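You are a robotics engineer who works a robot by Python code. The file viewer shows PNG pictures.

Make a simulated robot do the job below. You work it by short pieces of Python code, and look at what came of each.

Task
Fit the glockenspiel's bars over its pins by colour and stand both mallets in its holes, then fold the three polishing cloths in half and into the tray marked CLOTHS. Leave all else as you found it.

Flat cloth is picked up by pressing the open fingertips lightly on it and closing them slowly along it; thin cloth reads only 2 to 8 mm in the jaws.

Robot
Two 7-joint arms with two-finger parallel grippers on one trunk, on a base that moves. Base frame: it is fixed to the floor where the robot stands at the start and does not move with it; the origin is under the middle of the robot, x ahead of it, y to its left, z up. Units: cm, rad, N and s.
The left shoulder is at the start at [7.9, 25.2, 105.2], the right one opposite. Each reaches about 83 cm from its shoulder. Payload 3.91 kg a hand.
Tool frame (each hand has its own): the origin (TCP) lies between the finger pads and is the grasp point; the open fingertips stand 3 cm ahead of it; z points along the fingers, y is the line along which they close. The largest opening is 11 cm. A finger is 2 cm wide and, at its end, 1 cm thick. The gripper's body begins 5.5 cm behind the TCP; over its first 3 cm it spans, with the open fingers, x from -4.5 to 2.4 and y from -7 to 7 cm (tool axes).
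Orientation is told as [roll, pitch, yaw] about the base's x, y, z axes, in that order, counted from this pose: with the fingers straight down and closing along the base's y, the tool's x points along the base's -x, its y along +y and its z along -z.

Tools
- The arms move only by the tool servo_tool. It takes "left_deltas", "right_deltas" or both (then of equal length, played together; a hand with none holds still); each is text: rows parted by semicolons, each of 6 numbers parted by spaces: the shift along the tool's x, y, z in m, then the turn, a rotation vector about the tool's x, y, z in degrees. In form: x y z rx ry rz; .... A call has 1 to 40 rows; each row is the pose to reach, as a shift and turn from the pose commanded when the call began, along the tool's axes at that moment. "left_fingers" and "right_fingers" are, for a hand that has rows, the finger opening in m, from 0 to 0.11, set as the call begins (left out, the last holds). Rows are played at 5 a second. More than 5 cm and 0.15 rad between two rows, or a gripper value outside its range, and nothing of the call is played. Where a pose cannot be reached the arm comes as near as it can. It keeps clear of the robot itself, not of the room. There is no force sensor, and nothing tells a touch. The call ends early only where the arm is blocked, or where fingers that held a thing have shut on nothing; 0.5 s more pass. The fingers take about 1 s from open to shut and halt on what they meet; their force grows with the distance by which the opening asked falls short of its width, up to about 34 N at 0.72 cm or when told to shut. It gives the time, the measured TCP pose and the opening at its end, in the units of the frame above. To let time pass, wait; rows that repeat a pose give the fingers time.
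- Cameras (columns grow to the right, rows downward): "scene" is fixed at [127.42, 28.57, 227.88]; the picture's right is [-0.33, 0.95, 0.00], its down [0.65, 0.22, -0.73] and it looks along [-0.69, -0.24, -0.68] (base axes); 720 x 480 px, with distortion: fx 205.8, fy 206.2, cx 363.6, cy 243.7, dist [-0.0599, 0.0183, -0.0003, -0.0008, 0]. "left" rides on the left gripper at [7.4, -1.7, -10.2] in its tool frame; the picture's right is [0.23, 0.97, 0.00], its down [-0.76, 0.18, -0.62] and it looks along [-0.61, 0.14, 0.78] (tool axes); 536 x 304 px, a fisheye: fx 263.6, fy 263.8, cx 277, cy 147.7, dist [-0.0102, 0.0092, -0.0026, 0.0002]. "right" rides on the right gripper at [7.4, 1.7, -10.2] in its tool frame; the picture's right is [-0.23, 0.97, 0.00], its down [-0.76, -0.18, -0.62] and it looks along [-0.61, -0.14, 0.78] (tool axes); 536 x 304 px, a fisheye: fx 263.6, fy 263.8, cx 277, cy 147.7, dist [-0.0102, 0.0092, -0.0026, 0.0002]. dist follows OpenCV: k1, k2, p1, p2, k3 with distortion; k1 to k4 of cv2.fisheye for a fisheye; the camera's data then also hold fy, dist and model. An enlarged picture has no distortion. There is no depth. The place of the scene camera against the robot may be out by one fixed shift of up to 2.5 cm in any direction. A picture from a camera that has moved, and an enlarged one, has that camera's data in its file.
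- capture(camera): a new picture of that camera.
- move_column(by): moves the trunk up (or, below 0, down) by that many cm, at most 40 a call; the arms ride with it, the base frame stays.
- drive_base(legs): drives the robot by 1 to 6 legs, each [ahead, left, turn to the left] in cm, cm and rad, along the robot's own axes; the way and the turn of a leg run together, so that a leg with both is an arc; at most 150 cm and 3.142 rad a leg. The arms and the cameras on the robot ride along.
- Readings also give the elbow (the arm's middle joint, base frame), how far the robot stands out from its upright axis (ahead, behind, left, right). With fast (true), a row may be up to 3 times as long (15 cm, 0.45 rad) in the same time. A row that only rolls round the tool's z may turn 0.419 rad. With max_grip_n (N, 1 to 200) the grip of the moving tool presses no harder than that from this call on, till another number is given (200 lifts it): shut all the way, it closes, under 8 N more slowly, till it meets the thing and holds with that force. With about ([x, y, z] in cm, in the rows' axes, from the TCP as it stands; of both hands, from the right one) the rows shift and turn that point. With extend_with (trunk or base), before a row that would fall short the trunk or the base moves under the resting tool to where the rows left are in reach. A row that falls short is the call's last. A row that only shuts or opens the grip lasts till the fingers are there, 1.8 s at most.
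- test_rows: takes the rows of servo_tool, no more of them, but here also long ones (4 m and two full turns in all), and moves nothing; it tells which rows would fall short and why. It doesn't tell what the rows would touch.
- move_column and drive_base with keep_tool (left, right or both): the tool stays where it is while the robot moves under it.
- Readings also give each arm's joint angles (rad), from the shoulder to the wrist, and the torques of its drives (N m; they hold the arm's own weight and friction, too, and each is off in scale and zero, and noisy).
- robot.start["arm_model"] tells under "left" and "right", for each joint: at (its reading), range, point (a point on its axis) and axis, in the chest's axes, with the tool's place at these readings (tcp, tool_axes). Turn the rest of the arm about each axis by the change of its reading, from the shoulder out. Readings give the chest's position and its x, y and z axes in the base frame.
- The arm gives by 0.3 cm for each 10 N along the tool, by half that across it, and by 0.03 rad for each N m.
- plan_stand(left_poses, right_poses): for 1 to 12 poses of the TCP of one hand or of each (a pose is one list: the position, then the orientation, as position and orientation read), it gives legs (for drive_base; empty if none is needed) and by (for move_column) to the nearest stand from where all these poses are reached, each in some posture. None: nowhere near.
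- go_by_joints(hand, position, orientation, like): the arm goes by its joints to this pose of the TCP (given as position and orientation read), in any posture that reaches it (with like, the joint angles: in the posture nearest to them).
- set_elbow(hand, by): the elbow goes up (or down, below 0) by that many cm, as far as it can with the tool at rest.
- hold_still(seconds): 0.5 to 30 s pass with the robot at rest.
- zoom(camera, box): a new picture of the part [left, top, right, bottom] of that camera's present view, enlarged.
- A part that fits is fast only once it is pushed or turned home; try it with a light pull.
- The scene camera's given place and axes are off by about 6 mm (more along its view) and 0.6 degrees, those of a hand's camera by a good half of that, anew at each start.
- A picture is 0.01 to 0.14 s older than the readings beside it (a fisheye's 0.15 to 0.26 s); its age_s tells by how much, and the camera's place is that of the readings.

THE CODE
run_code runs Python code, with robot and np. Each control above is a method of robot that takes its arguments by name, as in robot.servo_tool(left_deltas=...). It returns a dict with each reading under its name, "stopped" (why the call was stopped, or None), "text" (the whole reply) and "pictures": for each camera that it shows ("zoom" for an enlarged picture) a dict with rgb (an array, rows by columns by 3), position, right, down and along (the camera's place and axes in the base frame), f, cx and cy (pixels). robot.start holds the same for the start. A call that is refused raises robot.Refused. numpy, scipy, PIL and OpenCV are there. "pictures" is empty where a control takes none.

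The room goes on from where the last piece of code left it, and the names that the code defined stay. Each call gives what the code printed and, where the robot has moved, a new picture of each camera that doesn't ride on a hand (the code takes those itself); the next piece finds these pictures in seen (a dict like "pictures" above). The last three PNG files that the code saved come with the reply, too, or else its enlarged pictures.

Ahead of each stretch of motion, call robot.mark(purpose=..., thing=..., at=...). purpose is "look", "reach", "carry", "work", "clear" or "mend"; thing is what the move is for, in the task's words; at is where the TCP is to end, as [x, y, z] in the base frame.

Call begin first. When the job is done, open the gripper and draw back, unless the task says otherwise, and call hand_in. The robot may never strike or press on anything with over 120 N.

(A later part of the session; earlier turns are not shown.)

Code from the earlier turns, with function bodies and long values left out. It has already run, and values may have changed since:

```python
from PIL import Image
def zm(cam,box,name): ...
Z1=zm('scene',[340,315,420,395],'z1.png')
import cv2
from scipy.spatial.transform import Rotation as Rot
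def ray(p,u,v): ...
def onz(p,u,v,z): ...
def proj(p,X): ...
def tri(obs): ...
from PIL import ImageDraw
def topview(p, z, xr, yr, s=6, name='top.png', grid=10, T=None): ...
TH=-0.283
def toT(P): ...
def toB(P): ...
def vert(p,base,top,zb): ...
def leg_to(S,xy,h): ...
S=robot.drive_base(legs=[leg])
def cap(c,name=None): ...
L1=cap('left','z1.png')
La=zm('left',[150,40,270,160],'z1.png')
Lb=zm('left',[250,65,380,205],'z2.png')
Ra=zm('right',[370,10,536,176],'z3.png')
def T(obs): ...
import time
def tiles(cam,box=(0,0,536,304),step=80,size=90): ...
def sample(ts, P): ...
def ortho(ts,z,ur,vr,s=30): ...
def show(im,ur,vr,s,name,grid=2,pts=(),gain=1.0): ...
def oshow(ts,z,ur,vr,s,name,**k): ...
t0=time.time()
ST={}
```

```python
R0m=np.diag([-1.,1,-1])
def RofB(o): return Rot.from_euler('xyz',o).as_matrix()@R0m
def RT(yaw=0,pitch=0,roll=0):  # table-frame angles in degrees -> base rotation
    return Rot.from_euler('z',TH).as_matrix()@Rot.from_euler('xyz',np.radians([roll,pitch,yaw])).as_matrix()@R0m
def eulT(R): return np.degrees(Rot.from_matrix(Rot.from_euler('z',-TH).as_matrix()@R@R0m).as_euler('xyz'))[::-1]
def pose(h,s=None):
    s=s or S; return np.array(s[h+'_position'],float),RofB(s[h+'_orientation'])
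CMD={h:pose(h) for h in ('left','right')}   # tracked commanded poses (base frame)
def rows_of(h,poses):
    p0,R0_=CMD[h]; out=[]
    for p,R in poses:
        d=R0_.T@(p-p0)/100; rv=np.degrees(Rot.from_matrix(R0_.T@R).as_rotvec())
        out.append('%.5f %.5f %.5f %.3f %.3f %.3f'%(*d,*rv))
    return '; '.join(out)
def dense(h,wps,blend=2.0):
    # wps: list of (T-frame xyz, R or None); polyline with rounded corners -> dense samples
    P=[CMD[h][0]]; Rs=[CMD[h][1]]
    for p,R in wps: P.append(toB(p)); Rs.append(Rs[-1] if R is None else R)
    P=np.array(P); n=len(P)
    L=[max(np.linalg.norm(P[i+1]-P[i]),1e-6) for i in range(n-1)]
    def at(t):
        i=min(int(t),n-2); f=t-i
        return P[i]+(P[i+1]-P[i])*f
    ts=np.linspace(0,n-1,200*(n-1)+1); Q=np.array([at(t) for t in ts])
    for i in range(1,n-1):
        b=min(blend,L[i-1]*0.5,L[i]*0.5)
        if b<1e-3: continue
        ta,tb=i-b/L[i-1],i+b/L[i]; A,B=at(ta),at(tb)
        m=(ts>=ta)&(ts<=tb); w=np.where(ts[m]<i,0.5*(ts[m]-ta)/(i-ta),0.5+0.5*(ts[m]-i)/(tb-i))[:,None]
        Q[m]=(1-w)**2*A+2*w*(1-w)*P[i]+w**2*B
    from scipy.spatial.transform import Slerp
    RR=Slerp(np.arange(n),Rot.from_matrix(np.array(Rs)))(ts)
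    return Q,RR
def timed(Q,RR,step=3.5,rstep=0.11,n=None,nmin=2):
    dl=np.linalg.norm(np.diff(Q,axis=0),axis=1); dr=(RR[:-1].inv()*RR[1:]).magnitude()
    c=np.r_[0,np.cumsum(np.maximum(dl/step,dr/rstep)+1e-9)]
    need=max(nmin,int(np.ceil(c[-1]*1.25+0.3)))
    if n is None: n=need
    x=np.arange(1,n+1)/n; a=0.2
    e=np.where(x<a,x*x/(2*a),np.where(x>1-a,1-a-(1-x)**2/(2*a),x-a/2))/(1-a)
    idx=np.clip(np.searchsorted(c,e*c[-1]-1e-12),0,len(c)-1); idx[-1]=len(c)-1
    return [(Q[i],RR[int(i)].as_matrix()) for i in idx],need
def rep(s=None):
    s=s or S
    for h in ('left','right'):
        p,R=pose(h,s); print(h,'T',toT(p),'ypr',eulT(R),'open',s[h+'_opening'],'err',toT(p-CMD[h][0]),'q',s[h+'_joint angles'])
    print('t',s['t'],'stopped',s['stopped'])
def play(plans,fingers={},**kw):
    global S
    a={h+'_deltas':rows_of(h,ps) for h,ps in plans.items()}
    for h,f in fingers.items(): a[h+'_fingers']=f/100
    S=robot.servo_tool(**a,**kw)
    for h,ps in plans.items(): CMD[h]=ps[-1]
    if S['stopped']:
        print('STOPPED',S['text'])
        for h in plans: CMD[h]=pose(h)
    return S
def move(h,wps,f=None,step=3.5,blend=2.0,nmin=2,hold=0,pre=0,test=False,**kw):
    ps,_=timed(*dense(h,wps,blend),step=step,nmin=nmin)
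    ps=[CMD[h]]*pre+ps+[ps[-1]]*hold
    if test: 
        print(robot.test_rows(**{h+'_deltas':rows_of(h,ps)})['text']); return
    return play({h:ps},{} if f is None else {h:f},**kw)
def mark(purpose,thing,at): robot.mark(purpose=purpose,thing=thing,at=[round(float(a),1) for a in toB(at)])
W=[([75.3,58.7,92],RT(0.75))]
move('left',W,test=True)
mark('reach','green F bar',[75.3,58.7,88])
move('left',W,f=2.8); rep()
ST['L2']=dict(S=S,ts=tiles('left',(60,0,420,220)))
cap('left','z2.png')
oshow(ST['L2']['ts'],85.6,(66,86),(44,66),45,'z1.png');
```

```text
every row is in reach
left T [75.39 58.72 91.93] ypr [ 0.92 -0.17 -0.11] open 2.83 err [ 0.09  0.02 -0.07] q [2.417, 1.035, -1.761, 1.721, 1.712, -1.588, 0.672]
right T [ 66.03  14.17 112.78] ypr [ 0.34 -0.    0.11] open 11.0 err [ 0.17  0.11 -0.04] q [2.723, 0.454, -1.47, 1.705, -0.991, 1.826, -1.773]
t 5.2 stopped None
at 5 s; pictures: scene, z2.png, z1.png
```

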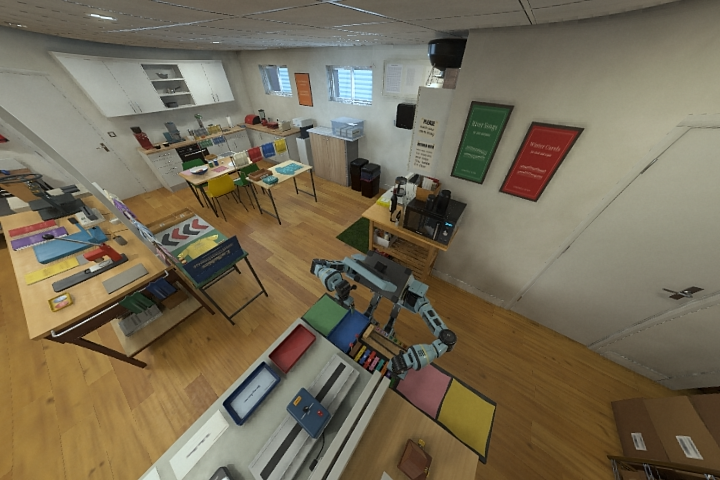

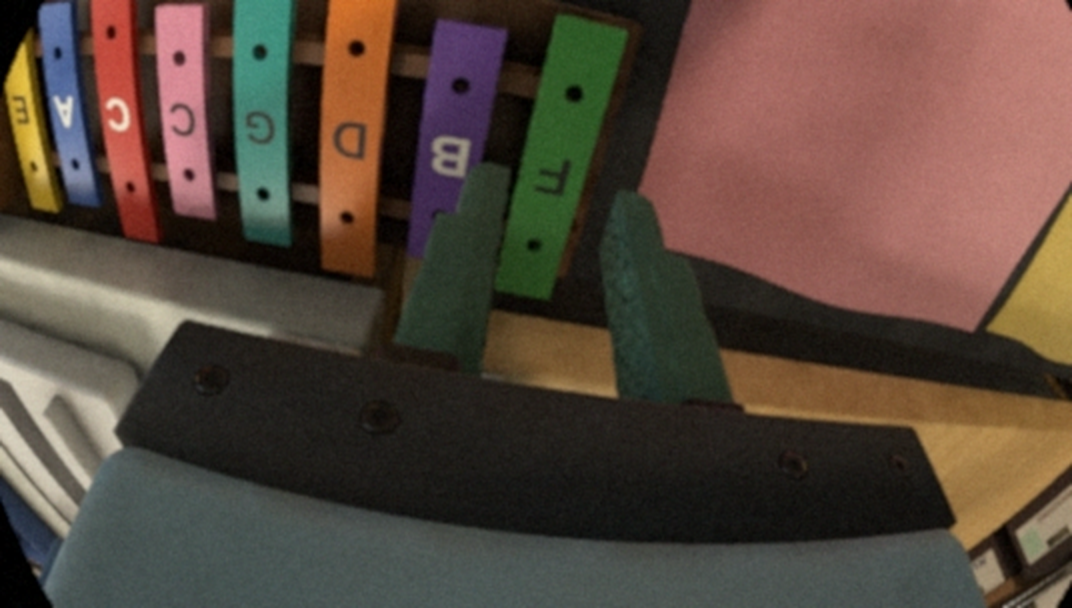

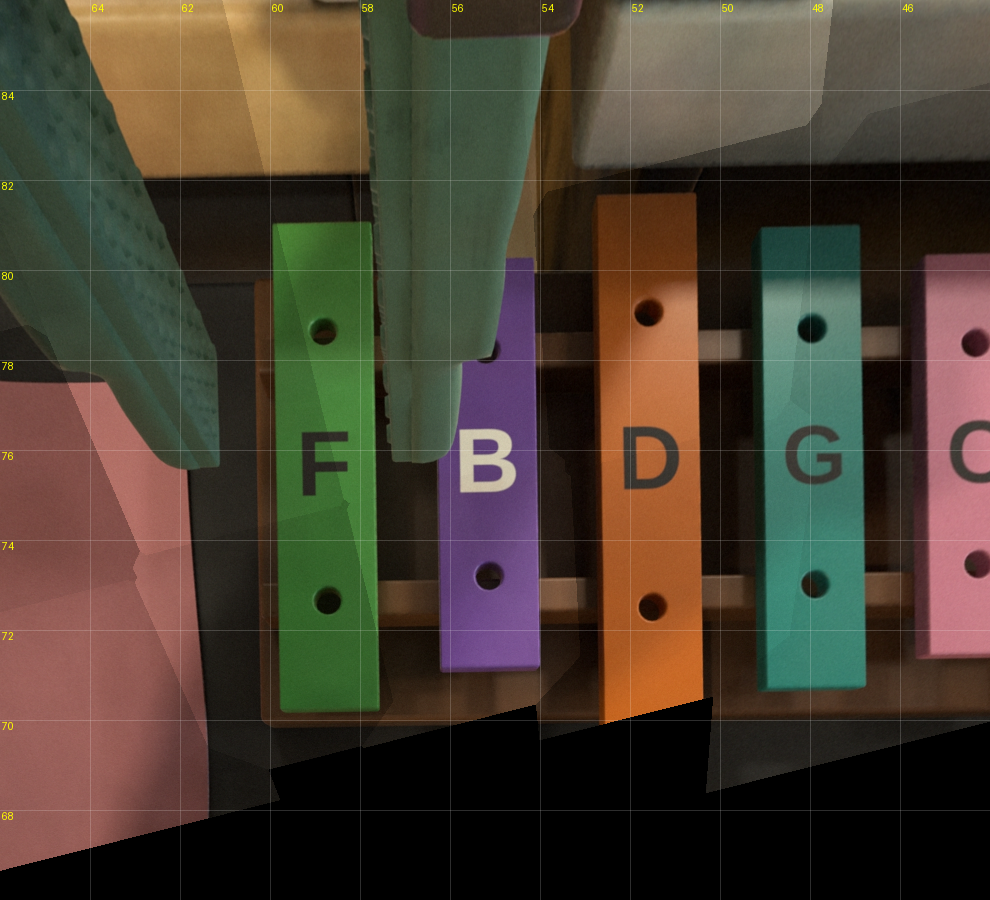

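```python
from scipy import ndimage as ndi
from scipy.optimize import least_squares
def find_hole(ts,z,uv,r=0.31,win=0.9,dbg=None):
    s=80; ur=(uv[0]-win,uv[0]+win); vr=(uv[1]-win,uv[1]+win)
    # use the single best tile to avoid seams
    P=toB([uv[0],uv[1],z]); best=max(ts,key=lambda p:(lambda q:min(q[0],q[1],p['rgb'].shape[1]-q[0],p['rgb'].shape[0]-q[1]))(proj(p,P)[0]))
    im=ortho([best],z,ur,vr,s).astype(float); g=ndi.gaussian_filter(im,(1.5,1.5,0))
    lum=g.max(2)
    yy,xx=np.mgrid[-40:41,-40:41]; rr=np.hypot(xx,yy)/s
    k=(rr<r).astype(float)/(rr<r).sum()-((rr>r)&(rr<r+0.15))/((rr>r)&(rr<r+0.15)).sum()
    resp=ndi.correlate(lum,k,mode='nearest'); m=25; sub=resp[m:-m,m:-m]
    i,j=np.unravel_index(sub.argmin(),sub.shape); i+=m; j+=m
    c=np.array([i,j],float)
    for it in range(2):
        pts=[]
        for a in np.linspace(0,2*np.pi,48,endpoint=False):
            t=np.arange(r*0.6*s,r*1.5*s,0.5); pr=ndi.map_coordinates(lum,[c[0]+t*np.sin(a),c[1]+t*np.cos(a)],order=1,mode='nearest')
            d=np.gradient(pr); q=t[d.argmax()]; pts.append([c[0]+q*np.sin(a),c[1]+q*np.cos(a)])
        pts=np.array(pts)
        f=least_squares(lambda x:np.hypot(*(pts-x[:2]).T)-x[2],[*c,r*s],loss='soft_l1',f_scale=0.5); c=f.x[:2]
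    return np.array([ur[1]-c[0]/s,vr[1]-c[1]/s,z]),f.x[2]/s
HL={'C':3.4,'D':3.25,'E':3.1,'F':2.95,'G':2.8,'A':2.55,'B':2.5,'c':2.4}
rackv=dict(F=58.77,B=55.15,D=51.55,G=47.93,c=44.3,C=40.7,A=37.1,E=33.5)
def rayT(ts,X):
    o=toT(ts[0]['position']); d=X-o; return o,d/np.linalg.norm(d)
def triR(rs):
    A=np.zeros((3,3));b=np.zeros(3)
    for o,d in rs: M=np.eye(3)-np.outer(d,d);A+=M;b+=M@o
    X=np.linalg.solve(A,b); return X,[round(float(np.linalg.norm((np.eye(3)-np.outer(d,d))@(X-o))),3) for o,d in rs]
OBS={}
for b in 'FBDGcC':
    for sg in (-1,1):
        if b=='B' and sg==1: continue
        u=75.65+(58.77-rackv[b])*0.017+sg*HL[b]
        X1,r1=find_hole(ST['L1']['ts'],85.6,(u-0.25,rackv[b])); X2,r2=find_hole(ST['L2']['ts'],85.6,(u,rackv[b]))
        OBS[b,sg]=(X1,X2)
        print(b,sg,X1,round(r1,3),X2,round(r2,3),*triR([rayT(ST['L1']['ts'],X1),rayT(ST['L2']['ts'],X2)]))
def toolview(st,h,plane,val,ar,br,s,name,grid=0.5):
    p,R=pose(h,st['S'])
    a=ar[0]+np.arange(int((ar[1]-ar[0])*s))/s; b=br[1]-np.arange(int((br[1]-br[0])*s))/s
    A,B=np.meshgrid(a,b,indexing='ij'); C=np.full(A.shape,float(val))
    Q=np.stack([A,B,C],-1) if plane=='z' else np.stack([C,B,A],-1)
    im=sample(st['ts'],p+Q@R.T)
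    I=Image.fromarray(np.clip(im*1.6,0,255).astype(np.uint8)); d=ImageDraw.Draw(I,'RGBA')
    for x in np.arange(np.ceil(ar[0]/grid)*grid,ar[1],grid): d.line([(0,(x-ar[0])*s),(I.width,(x-ar[0])*s)],fill=(255,255,255,50)); d.text((2,(x-ar[0])*s),'%g'%x,fill=(255,255,0))
    for y in np.arange(np.ceil(br[0]/grid)*grid,br[1],grid): d.line([((br[1]-y)*s,0),((br[1]-y)*s,I.height)],fill=(255,255,255,50)); d.text(((br[1]-y)*s+2,2),'%g'%y,fill=(255,255,0))
    I.save(name); return im
toolview(ST['L1'],'left','z',3,(-3,2),(-7.5,7.5),80,'z1.png');
toolview(ST['L2'],'left','z',3,(-3,2),(-7.5,7.5),80,'z2.png');
```

```text
F -1 [72.34 58.68 85.6 ] 0.3 [72.67 58.72 85.6 ] 0.302 [72.69 58.84 85.11] [0.125, 0.125]
F 1 [78.35 58.76 85.6 ] 0.296 [78.64 58.82 85.6 ] 0.293 [78.58 58.84 85.46] [0.121, 0.121]
B -1 [72.87 55.08 85.6 ] 0.298 [73.21 55.13 85.6 ] 0.307 [73.17 55.15 85.29] [0.142, 0.142]
D -1 [72.17 51.48 85.6 ] 0.302 [72.52 51.5  85.6 ] 0.309 [72.45 51.49 85.36] [0.148, 0.148]
D 1 [78.74 51.57 85.6 ] 0.298 [79.06 51.59 85.6 ] 0.307 [78.95 51.59 85.53] [0.13, 0.13]
G -1 [72.67 47.87 85.6 ] 0.301 [73.03 47.89 85.6 ] 0.306 [72.93 47.86 85.4 ] [0.154, 0.154]
G 1 [78.35 47.94 85.6 ] 0.302 [78.71 47.96 85.6 ] 0.32 [78.6  47.96 85.5 ] [0.146, 0.146]
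c -1 [73.11 44.26 85.6 ] 0.304 [73.47 44.27 85.6 ] 0.307 [73.37 44.22 85.43] [0.158, 0.158]
c 1 [78.02 44.32 85.6 ] 0.299 [78.39 44.32 85.6 ] 0.314 [78.28 44.31 85.49] [0.151, 0.151]
C -1 [72.14 40.63 85.6 ] 0.303 [72.55 40.69 85.6 ] 0.245 [72.45 40.56 85.35] [0.173, 0.173]
C 1 [79.11 40.7  85.6 ] 0.301 [79.48 40.69 85.6 ] 0.312 [79.36 40.68 85.51] [0.15, 0.15]
at 5 s; pictures: z1.png, z2.png
```

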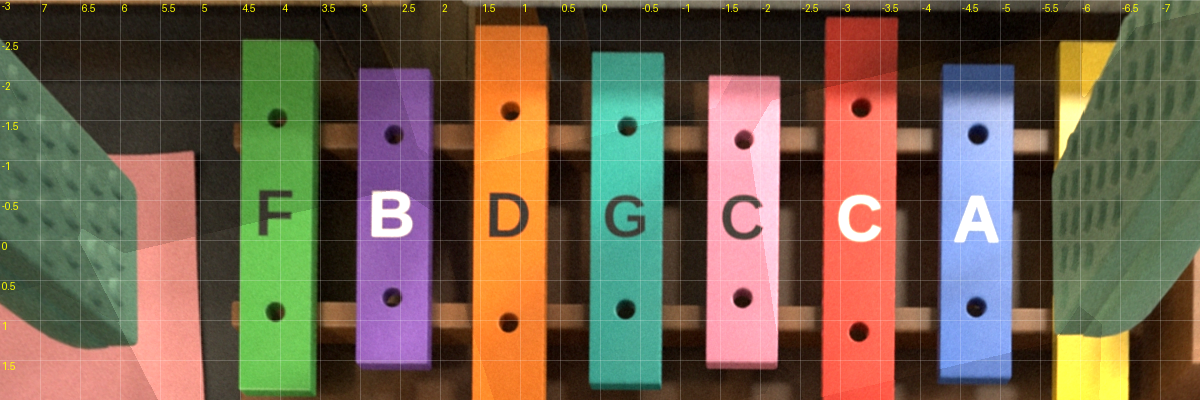

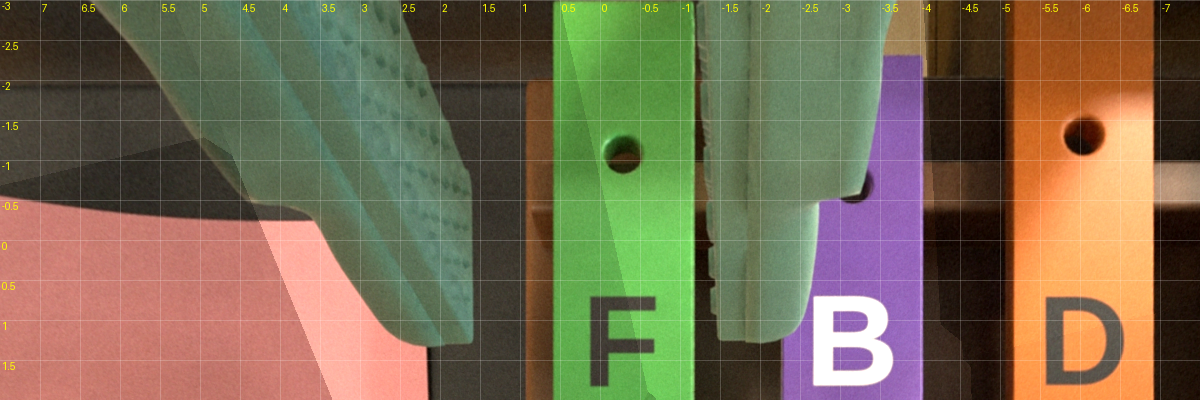

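```python
semi=dict(C=0,D=2,E=4,F=5,G=7,A=9,B=11,c=12)
BL={b:12.6/2**(n/24) for b,n in semi.items()}; HL={b:0.276*BL[b] for b in BL}
print({b:round(HL[b],3) for b in HL})
rackorder='FBDGcCAE'
def rack_model(b,sg): return np.array([sg*HL[b],-3.6*rackorder.index(b),0.])
def pnp(o,X,M,x0,prior=None,w=0):
    # rays from o through X (nominal frame); model M; returns rotvec(3), translation(3) of model in nominal frame
    D=(X-o)/np.linalg.norm(X-o,axis=1)[:,None]
    def res(x):
        Y=Rot.from_rotvec(x[:3]).apply(M)+x[3:]-o
        r=(Y-D*np.sum(Y*D,1)[:,None]).ravel()
        if prior is not None: r=np.r_[r,w*(x[:2]-prior)]
        return r
    f=least_squares(res,x0); r=res(f.x)[:3*len(M)].reshape(-1,3)
    return f.x,np.linalg.norm(r,axis=1)
for k,nm in enumerate(['L1','L2']):
    keys=[q for q in OBS if q!=('C',-1)]
    x,r=pnp(toT(ST[nm]['ts'][0]['position']),np.array([OBS[q][k] for q in keys]),np.array([rack_model(*q) for q in keys]),[0,0,0,75.6,58.8,85.6])
    print(nm,np.degrees(x[:3]),x[3:],np.round(r,3).tolist())
oshow(ST['L2']['ts'],85.6,(68,76),(54,63),110,'z1.png',gain=1.8,grid=1);
```

```text
{'C': 3.478, 'D': 3.282, 'E': 3.098, 'F': 3.01, 'G': 2.841, 'A': 2.682, 'B': 2.531, 'c': 2.459}
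L1 [-0.29  0.24  0.72] [75.3  58.69 85.68] [0.013, 0.009, 0.006, 0.004, 0.014, 0.003, 0.004, 0.001, 0.007, 0.012]
L2 [-0.61  0.29  0.75] [75.69 58.76 85.55] [0.003, 0.031, 0.008, 0.01, 0.018, 0.013, 0.016, 0.026, 0.01, 0.013]
at 5 s; pictures: z1.png
```

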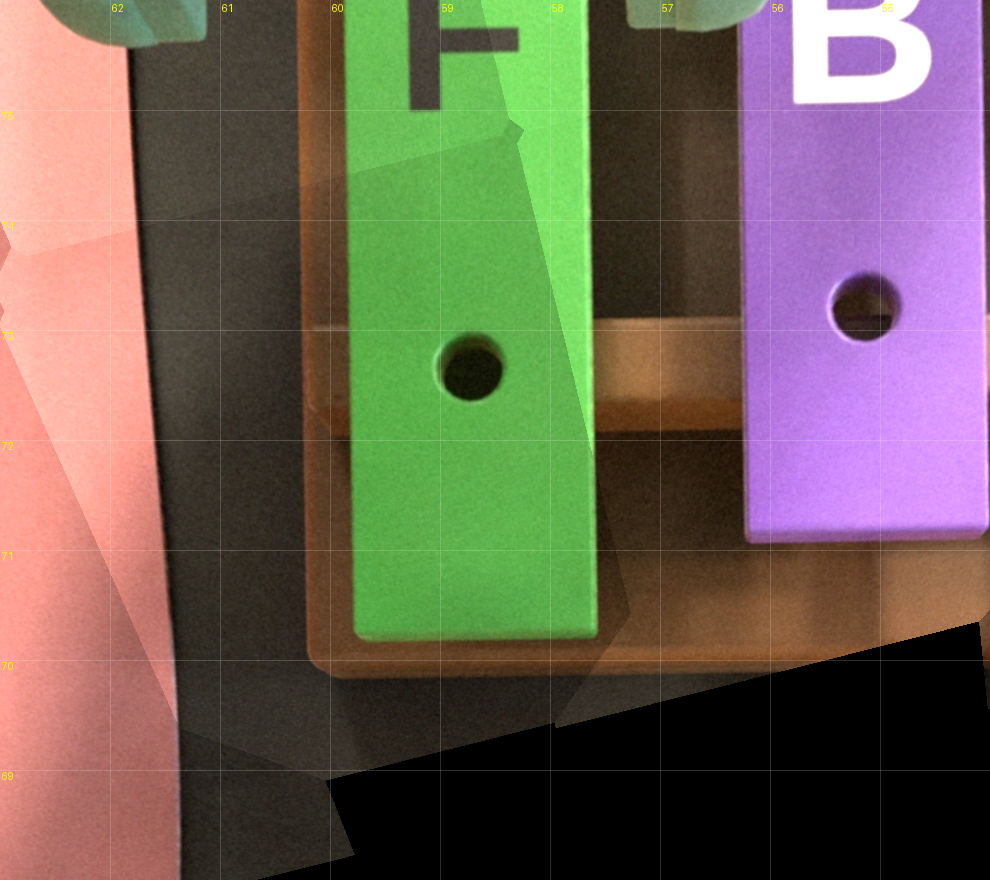

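```python
TIP={'left':np.array([0.49,0.04,2.69])}
def tipT(h,s=None):
    p,R=pose(h,s); return toT(p+R@TIP[h])
def cmdT(h): return toT(CMD[h][0])
print(tipT('left'))
d=np.array([75.69,58.76+0.12,84.6])-tipT('left'); print(d)
tg=cmdT('left')+d
mid=tg+[0,0,1.8]
mark('reach','green F bar',tg)
move('left',[(mid,None),(tg,None)],step=1.5,blend=1.0); rep()
ST['L3']=dict(S=S,ts=tiles('left',(130,20,370,170)))
oshow(ST['L3']['ts'],85.6,(69,83),(49,64),65,'z1.png',gain=1.5,grid=1);
cap('left','z2.png');
```

```text
[74.91 58.75 89.24]
[ 0.78  0.13 -4.64]
left T [76.16 58.86 87.3 ] ypr [ 0.92 -0.17 -0.11] open 2.83 err [ 0.08  0.02 -0.06] q [2.353, 1.023, -1.813, 1.7, 1.669, -1.489, 0.66]
right T [ 66.03  14.17 112.79] ypr [ 0.34 -0.    0.11] open 11.0 err [ 0.17  0.11 -0.03] q [2.724, 0.452, -1.47, 1.703, -0.991, 1.827, -1.773]
t 6.7 stopped None
at 7 s; pictures: scene, z1.png, z2.png
```

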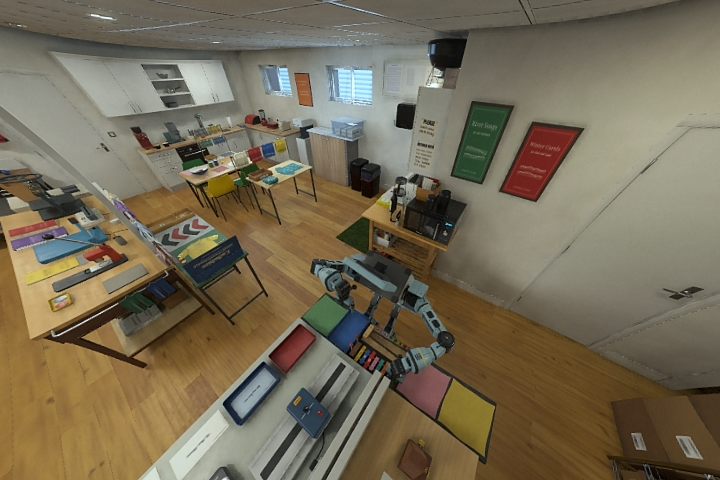

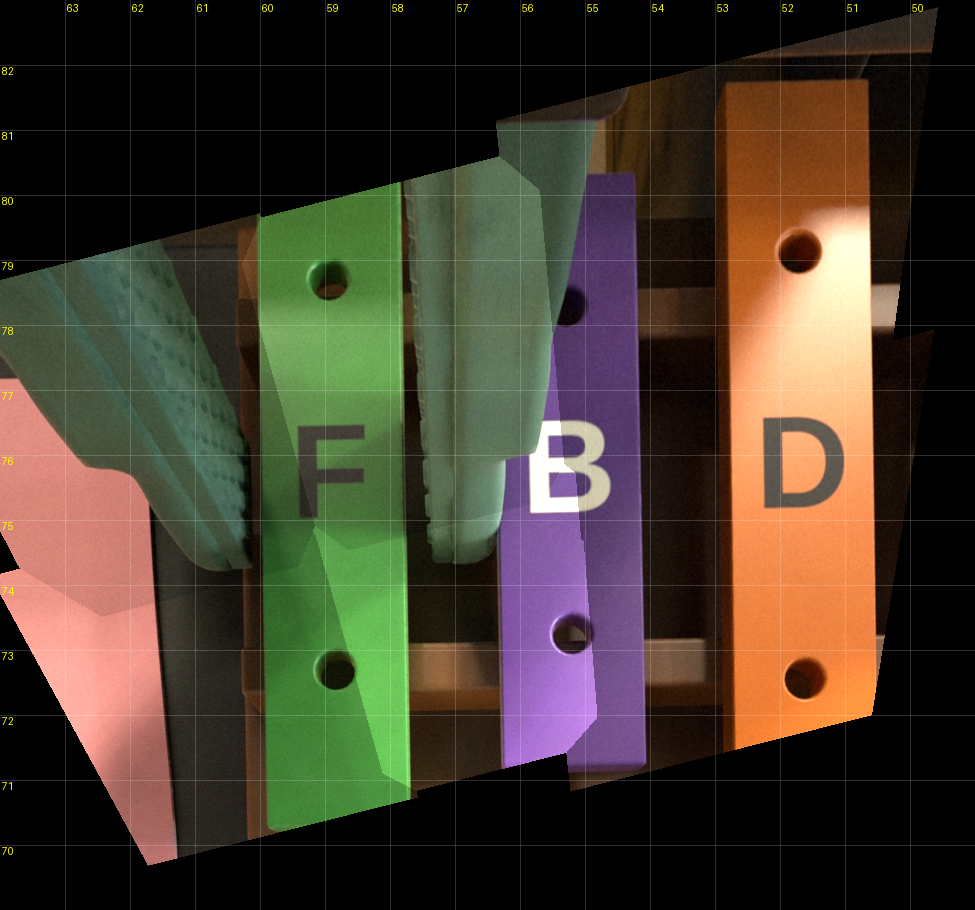

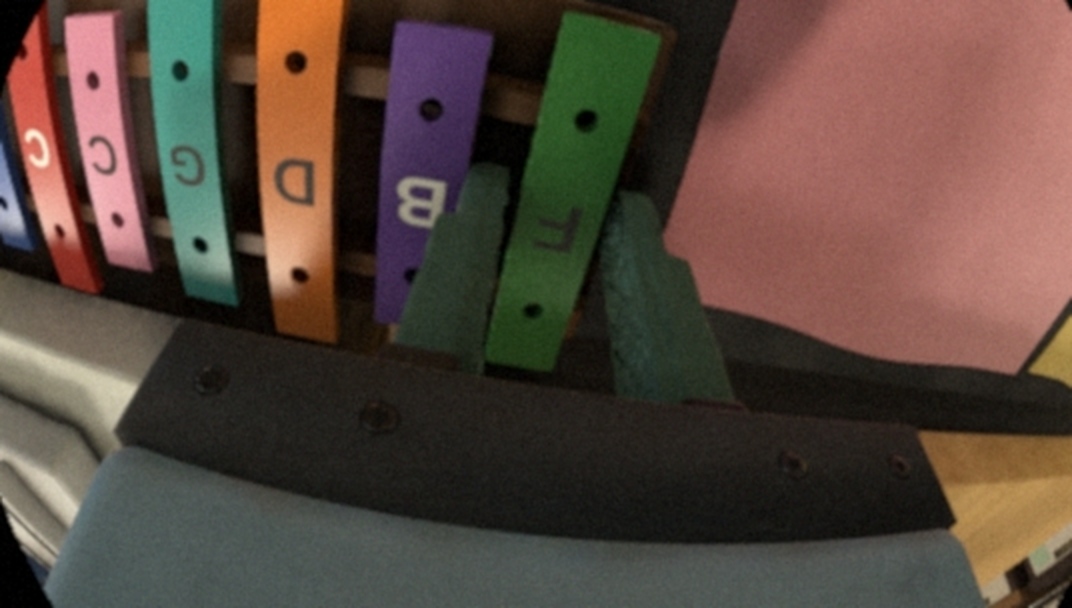

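```python
def grip(h,f,n=1,**kw): return play({h:[CMD[h]]*n},{h:f},**kw)
grip('left',0,max_grip_n=8); rep()
c=cmdT('left'); tg=c+[-15.1,-10.7,4.1]
mark('carry','green F bar',tg+[0,0,-3])
move('left',[(c+[0,0,4.1],None),(tg,None)],step=3,blend=2.5); rep()
ST['L4']=dict(S=S,ts=tiles('left',(20,0,480,190)))
oshow(ST['L4']['ts'],86.2,(53,69),(26,63),34,'z1.png',gain=1.2,grid=2);
cap('left','z2.png');
```

```text
left T [76.17 58.87 87.29] ypr [ 0.92 -0.17 -0.11] open 2.14 err [ 0.09  0.04 -0.07] q [2.353, 1.023, -1.813, 1.702, 1.669, -1.489, 0.66]
right T [ 66.04  14.17 112.78] ypr [ 0.34 -0.    0.11] open 11.0 err [ 0.18  0.11 -0.04] q [2.724, 0.452, -1.47, 1.703, -0.991, 1.827, -1.773]
t 7.6 stopped None
left T [61.02 48.19 91.44] ypr [ 0.92 -0.29 -0.11] open 2.14 err [ 0.04  0.05 -0.02] q [2.48, 1.084, -1.754, 2.337, 1.758, -1.543, 1.234]
right T [ 66.04  14.17 112.79] ypr [ 0.34 -0.    0.11] open 11.0 err [ 0.18  0.11 -0.03] q [2.721, 0.454, -1.47, 1.707, -0.991, 1.824, -1.773]
t 10.1 stopped None
at 10 s; pictures: scene, z1.png, z2.png
```

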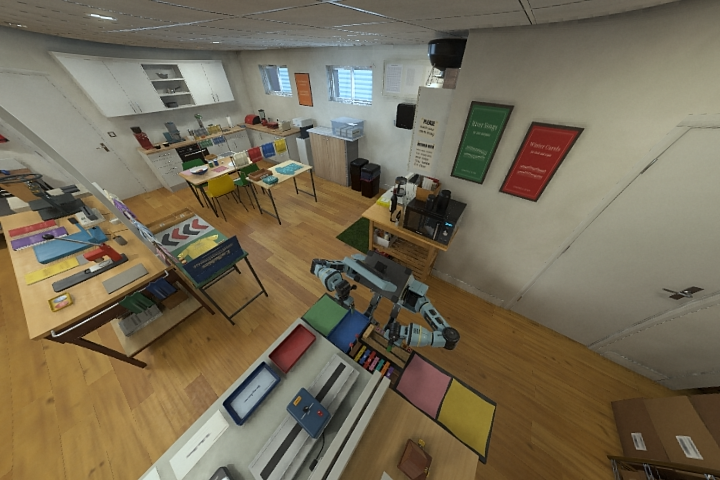

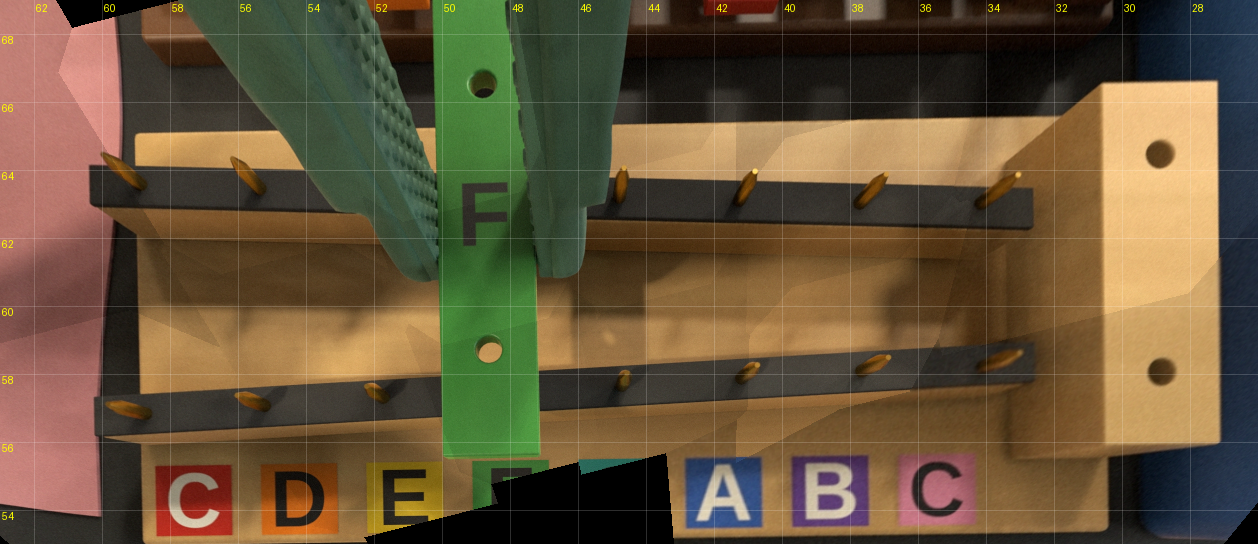

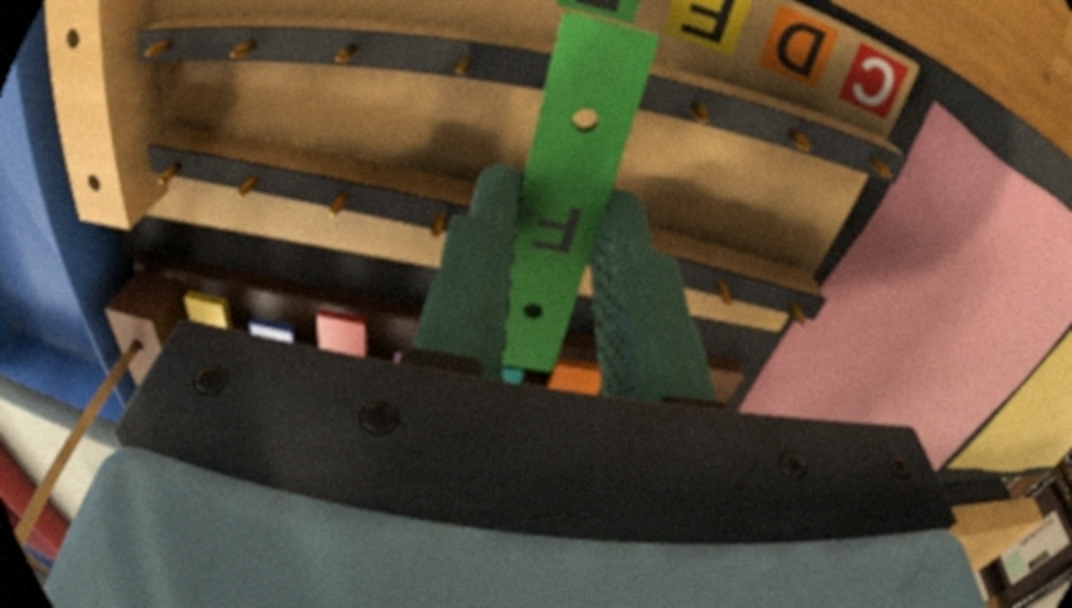

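```python
gorder='CDEFGABc'
def best_tile(ts,XT):
    P=toB(XT)
    def sc(p):
        if np.dot(P-p['position'],p['along'])<=0: return -1e9
        q=proj(p,P)[0]; return min(q[0],q[1],p['rgb'].shape[1]-q[0],p['rgb'].shape[0]-q[1])
    return max(ts,key=sc)
def sheet(ts,pts,name,win=0.9,s=100,cols=7,gain=1.5,marks=None,labels=None):
    n=len(pts); w=int(2*win*s); I=Image.new('RGB',(cols*w,((n-1)//cols+1)*w))
    for k,X in enumerate(pts):
        im=ortho([best_tile(ts,X)],X[2],(X[0]-win,X[0]+win+1e-6),(X[1]-win,X[1]+win+1e-6),s)
        J=Image.fromarray(np.clip(im*gain,0,255).astype(np.uint8)); d=ImageDraw.Draw(J,'RGBA'); c=win*s
        for a,b in [(-30,-15),(15,30)]:
            d.line([(c+a,c),(c+b,c)],fill=(0,255,255,200)); d.line([(c,c+a),(c,c+b)],fill=(0,255,255,200))
        d.point((c,c),fill=(0,0,255,255))
        if labels: d.text((2,2),str(labels[k]),fill=(255,255,0))
        I.paste(J,((k%cols)*w,(k//cols)*w))
    I.save(name)
def glock_model(b,sg,h=0.): return np.array([sg*HL[b],-3.6*(gorder.index(b)-3),h])
def apply(x,M): return Rot.from_rotvec(x[:3]).apply(M)+x[3:]
G0=np.array([0,0,0.011,60.55,48.25,86.2])
keys=[(b,sg) for sg in (1,-1) for b in 'CDEGABc']
sheet(ST['L4']['ts'],[apply(G0,glock_model(*k,1.1)) for k in keys],'z1.png',labels=keys)
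sheet(ST['L4']['ts'],[apply(G0,glock_model(*k,0)) for k in keys],'z2.png',labels=keys)
```

```text
at 10 s; pictures: z1.png, z2.png
```

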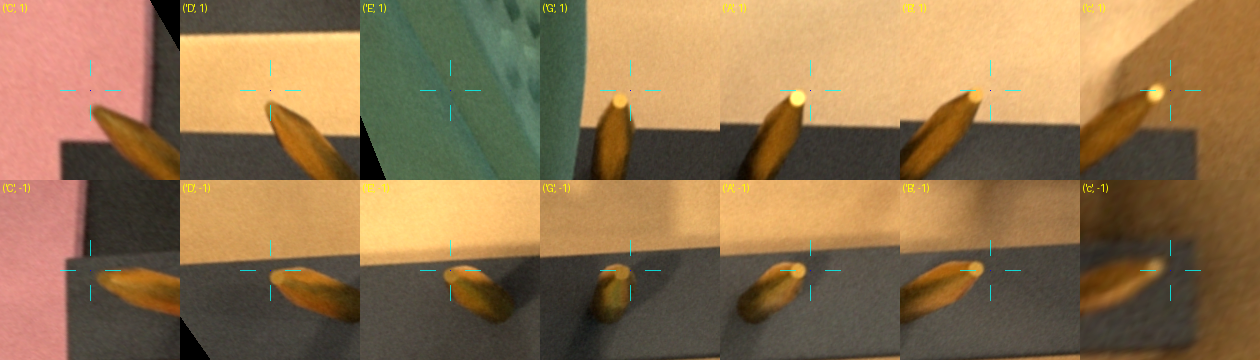

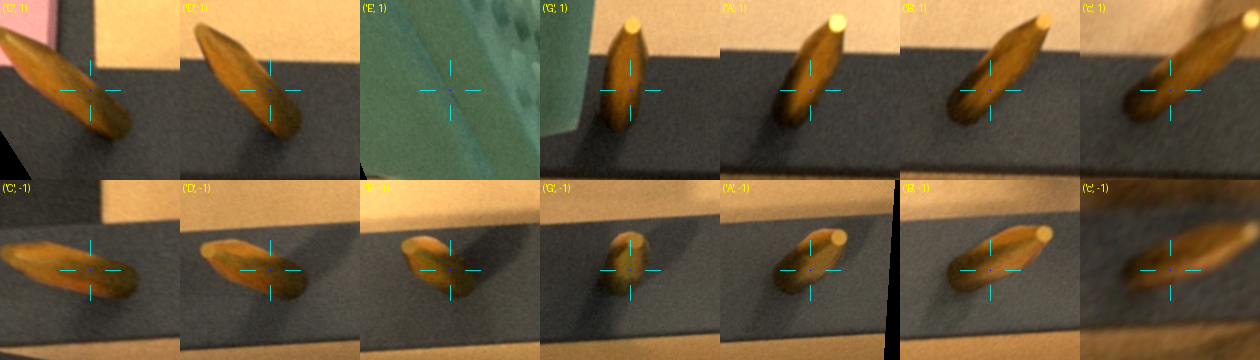

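```python
tips={('C',1):(98,111),('D',1):(92,107),('G',1):(80,101),('A',1):(77,98),('B',1):(75,96),('c',1):(76,93),
('C',-1):(106,97),('D',-1):(98,97),('E',-1):(92,96),('G',-1):(82,92),('A',-1):(78,90),('B',-1):(76,89),('c',-1):(76,86)}
bases={('C',1):(114,123),('D',1):(104,120),('G',1):(78,114),('A',1):(73,110),('B',1):(64,107),('c',1):(61,104),
('C',-1):(120,101),('D',-1):(110,101),('E',-1):(98,99),('G',-1):(81,98),('A',-1):(72,96),('B',-1):(65,95),('c',-1):(61,93)}
def px2(X,q): return X+np.array([(90-q[1])/100,(90-q[0])/100,0])
o4=toT(ST['L4']['ts'][0]['position'])
Xt=np.array([px2(apply(G0,glock_model(*k,1.1)),q) for k,q in tips.items()]); Mt=np.array([glock_model(*k) for k in tips])
Xb=np.array([px2(apply(G0,glock_model(*k,0)),q) for k,q in bases.items()]); Mb=np.array([glock_model(*k) for k in bases])
xt,r=pnp(o4,Xt,Mt,G0); print('tips',np.degrees(xt[:3]),xt[3:],r.round(3).tolist())
xb,r=pnp(o4,Xb,Mb,G0); print('bases',np.degrees(xb[:3]),xb[3:],r.round(3).tolist())
def held(ts,b,h='left',zg=None):
    t=tipT(h); z=t[2]+0.95 if zg is None else zg
    o=toT(ts[0]['position'])
    Xs=[find_hole(ts,z,(t[0]+sg*HL[b],t[1]),win=1.0) for sg in (-1,1)]
    X=np.array([x for x,r in Xs]); k=2*HL[b]/np.linalg.norm(X[1]-X[0])
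    Y=o+(X-o)*k
    print('held',b,Y,'r',[round(r*k,3) for x,r in Xs],'yaw',np.degrees(np.arctan2(*(Y[1]-Y[0])[1::-1])).round(2),'rel tip',Y.mean(0)-t)
    return Y
Y=held(ST['L4']['ts'],'F')
print([apply(xt,glock_model('F',sg)) for sg in (-1,1)])
sheet(ST['L4']['ts'],list(Y),'z1.png',cols=2,s=200)
```

```text
tips [-0.28 -0.06  0.84] [60.55 48.32 87.13] [0.033, 0.024, 0.017, 0.014, 0.02, 0.029, 0.028, 0.011, 0.008, 0.012, 0.018, 0.01, 0.021]
bases [-0.29 -0.02  0.83] [60.55 48.32 85.83] [0.03, 0.024, 0.025, 0.024, 0.009, 0.021, 0.021, 0.019, 0.019, 0.007, 0.014, 0.013, 0.013]
held F [[58.19 48.53 88.97]
 [64.21 48.37 88.97]] r [np.float64(0.365), np.float64(0.338)] yaw -1.47 rel tip [0.66 0.24 0.22]
[array([57.54, 48.28, 87.13]), array([63.56, 48.36, 87.13])]
at 10 s; pictures: z1.png
```

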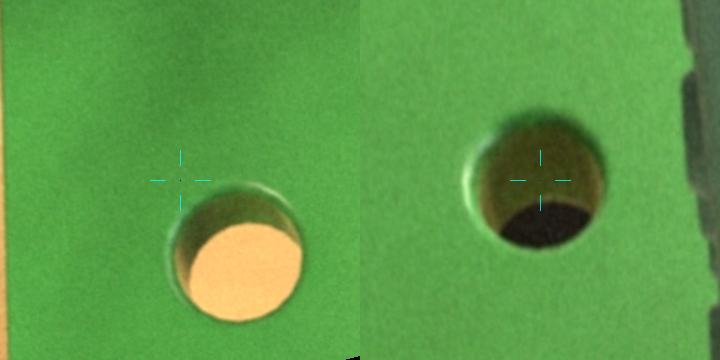

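```python
def find_hole(ts,z,uv,r=0.31,win=0.9,ret=False):
    s=80; ur=(uv[0]-win,uv[0]+win+1e-6); vr=(uv[1]-win,uv[1]+win+1e-6)
    im=ortho([best_tile(ts,[uv[0],uv[1],z])],z,ur,vr,s).astype(float); g=ndi.gaussian_filter(im,(1.2,1.2,0))
    n=g.shape[0]; yy,xx=np.mgrid[:n,:n]
    ref=np.median(g[np.abs(xx-n/2)<0.7*s],axis=0)
    refn=ref/np.linalg.norm(ref); pr=g@refn; off=np.linalg.norm(g-pr[...,None]*refn,axis=2)/np.maximum(np.linalg.norm(g,axis=2),10)
    dark=np.clip(1-pr/np.linalg.norm(ref),0,1)
    D=np.clip(np.maximum(off/0.35,dark/0.55),0,1)
    y,x=np.mgrid[-40:41,-40:41]; rr=np.hypot(x,y)/s
    k=(rr<r).astype(float)/(rr<r).sum()-((rr>r)&(rr<r+0.15))/((rr>r)&(rr<r+0.15)).sum()
    resp=ndi.correlate(D,k,mode='nearest'); m=25; sub=resp[m:-m,m:-m]
    i,j=np.unravel_index(sub.argmax(),sub.shape); c=np.array([i+m,j+m],float)
    for it in range(2):
        pts=[]
        for a in np.linspace(0,2*np.pi,60,endpoint=False):
            t=np.arange(r*0.8*s,r*1.3*s,0.5); p_=ndi.map_coordinates(D,[c[0]+t*np.sin(a),c[1]+t*np.cos(a)],order=1,mode='nearest')
            d=-np.gradient(p_); q=t[d.argmax()]; pts.append([c[0]+q*np.sin(a),c[1]+q*np.cos(a)])
        pts=np.array(pts)
        f=least_squares(lambda x:np.hypot(*(pts-x[:2]).T)-x[2],[*c,r*s],loss='soft_l1',f_scale=0.5); c=f.x[:2]
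    return np.array([ur[1]-c[0]/s,vr[1]-c[1]/s,z]),float(f.x[2]/s)
Y=held(ST['L4']['ts'],'F')
sheet(ST['L4']['ts'],list(Y),'z1.png',cols=2,s=200)
for sg in (-1,1): print(find_hole(ST['L3']['ts'],85.6,(75.7+3*sg,58.85)))
print(tipT('left',ST['L3']['S']))
```

```text
held F [[57.55 48.12 89.73]
 [63.57 48.25 89.73]] r [np.float64(0.308), np.float64(0.313)] yaw 1.18 rel tip [ 0.01 -0.03  0.98]
(array([72.7 , 58.83, 85.6 ]), 0.2990337431905529)
(array([78.68, 58.94, 85.6 ]), 0.29062588512796333)
[75.68 58.89 84.61]
at 10 s; pictures: z1.png
```

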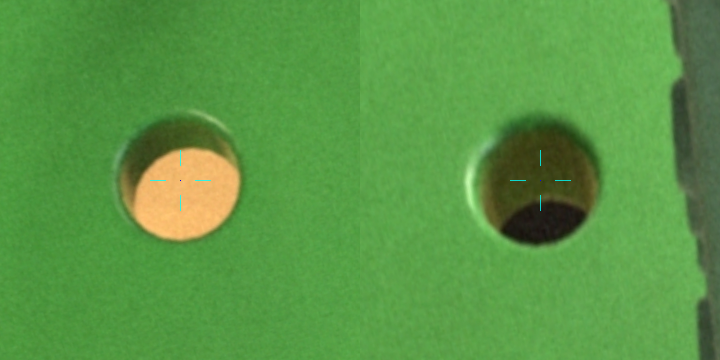

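```python
def RZ(a): return Rot.from_euler('z',np.radians(a)).as_matrix()
c=cmdT('left'); tg=c+[-0.01,0.16,-1.8]
move('left',[(tg,RZ(-0.3)@CMD['left'][1])],step=1.5); rep()
ST['L5']=dict(S=S,ts=tiles('left',(20,0,480,190)))
Y=held(ST['L5']['ts'],'F')
G1=xt.copy()
sheet(ST['L5']['ts'],[apply(G1,glock_model(*k,0)) for k in keys],'z1.png',labels=keys)
```

```text
left T [61.06 48.37 89.61] ypr [ 0.4  -0.23 -0.11] open 2.14 err [ 0.09  0.08 -0.05] q [2.438, 1.093, -1.773, 2.344, 1.705, -1.517, 1.223]
right T [ 66.04  14.17 112.78] ypr [ 0.34 -0.    0.11] open 11.0 err [ 0.18  0.11 -0.04] q [2.721, 0.454, -1.47, 1.707, -0.993, 1.824, -1.773]
t 11.0 stopped None
held F [[57.61 48.37 87.87]
 [63.63 48.42 87.87]] r [np.float64(0.301), np.float64(0.318)] yaw 0.56 rel tip [ 0.04 -0.01  0.95]
at 11 s; pictures: scene, z1.png
```

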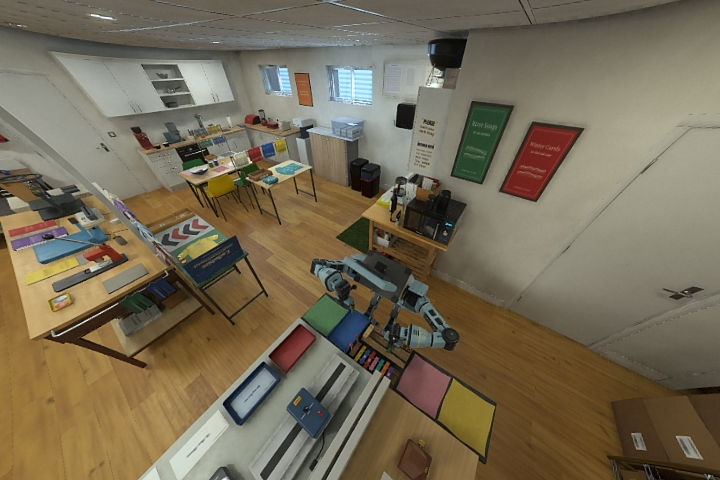

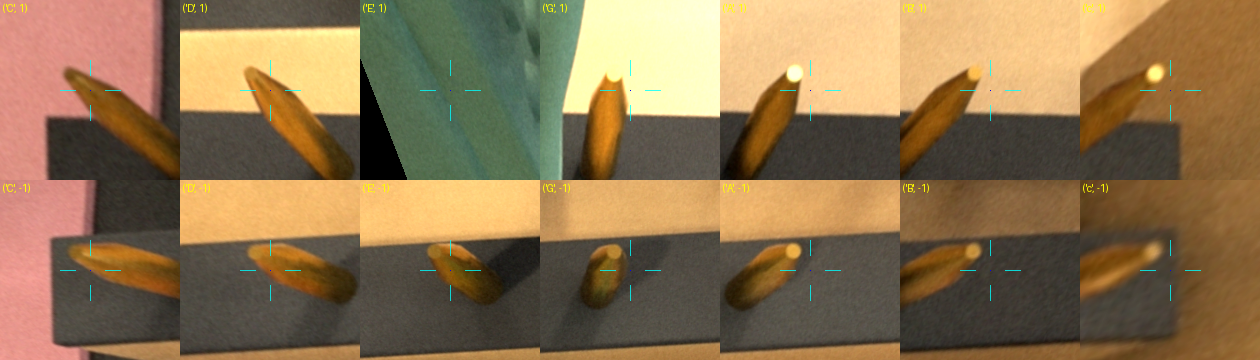

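```python
ST['L5b']=dict(S=S,ts=tiles('left',(20,0,480,190)))
print([ (t['position'].tolist(),t['age_s']) for t in (ST['L5']['ts'][0],ST['L5']['ts'][-1],ST['L5b']['ts'][0])])
print([ (t['along'].tolist(),t['right'].tolist()) for t in (ST['L4']['ts'][0],ST['L5']['ts'][0],ST['L5b']['ts'][0])])
sheet(ST['L5b']['ts'],[apply(G1,glock_model(*k,0)) for k in keys],'z1.png',labels=keys)
for k in ['L2','L3','L4','L5']:
    p,R=pose('left',ST[k]['S']); t=ST[k]['ts'][0]
    print(k,R.T@(t['position']-p),(R.T@t['along']*1000),(R.T@t['right']*1000), ST[k]['S']['left_joint torques'])
```

```text
[([64.54, 29.86, 99.71], 0.218), ([64.54, 29.86, 99.71], 0.218), ([64.54, 29.86, 99.71], 0.218)]
[([0.6257, -0.0256, -0.7796], [0.0353, 0.9994, -0.0046]), ([0.6247, -0.0318, -0.7802], [0.0452, 0.999, -0.0047]), ([0.6247, -0.0318, -0.7802], [0.0452, 0.999, -0.0047])]
L2 [  7.4   -1.66 -10.11] [-607.35  141.07  781.85] [228.87 973.52   2.17] [14.77, -3.15, 8.31, 0.02, -0.08, 0.05, -0.21]
L3 [  7.39  -1.67 -10.14] [-606.68  142.02  782.14] [229.55 973.33   1.26] [15.68, -1.63, 8.23, 0.33, -0.14, 0.1, -0.3]
L4 [  7.39  -1.67 -10.11] [-606.38  141.96  782.36] [229.65 973.31   1.51] [11.51, -3.18, 6.67, -0.48, 0.01, 0.13, -0.23]
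L5 [  7.4   -1.65 -10.13] [-606.6   141.21  782.35] [228.76 973.51   1.84] [11.63, -1.71, 6.42, -0.27, -0.05, 0.1, -0.26]
at 11 s; pictures: z1.png
```

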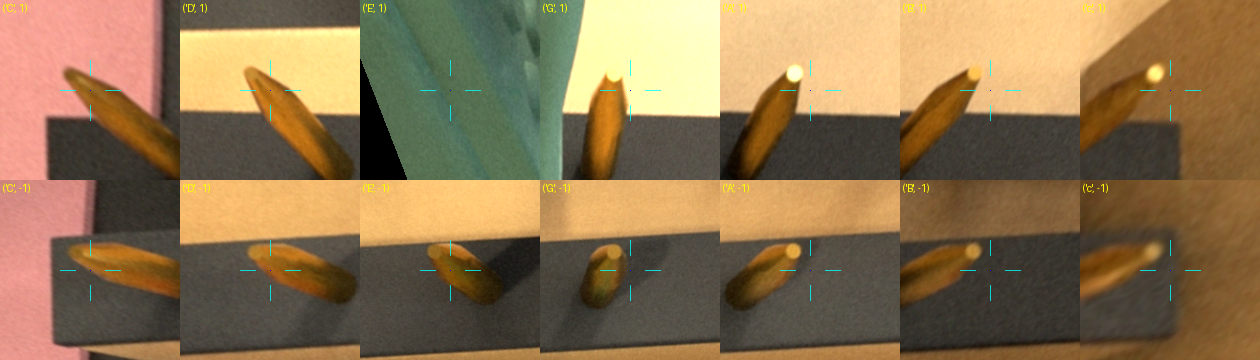

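```python
c=cmdT('left'); tg=c+[0.09,0.09,-1.72]
mark('carry','green F bar',tg)
move('left',[(c+[0.09,0.09,-0.3],None),(tg,None)],step=0.6,blend=0.15); rep()
ST['L6']=dict(S=S,ts=tiles('left',(100,0,440,190)))
Y=held(ST['L6']['ts'],'F')
G2=G1+[0,0,0,0.17,0.17,0]
sheet(ST['L6']['ts'],[apply(G2,glock_model(*k,0)) for k in keys],'z1.png',labels=keys)
oshow(ST['L6']['ts'],86.33,(54,67),(42,55),70,'z2.png',gain=1.3,grid=1);
print(S['left_joint torques'])
```

```text
left T [61.14 48.41 88.04] ypr [ 0.4  -0.23 -0.11] open 2.14 err [0.08 0.02 0.1 ] q [2.4, 1.091, -1.791, 2.346, 1.658, -1.492, 1.227]
right T [ 66.02  14.17 112.8 ] ypr [ 0.34 -0.    0.11] open 11.0 err [ 0.16  0.11 -0.02] q [2.721, 0.454, -1.47, 1.707, -0.993, 1.824, -1.773]
t 12.1 stopped None
held F [[57.69 48.39 86.3 ]
 [63.71 48.46 86.3 ]] r [np.float64(0.321), np.float64(0.324)] yaw 0.72 rel tip [ 0.04 -0.02  0.95]
[10.17, -1.9, 5.46, 0.53, -0.11, 0.25, -0.26]
at 12 s; pictures: scene, z1.png, z2.png
```

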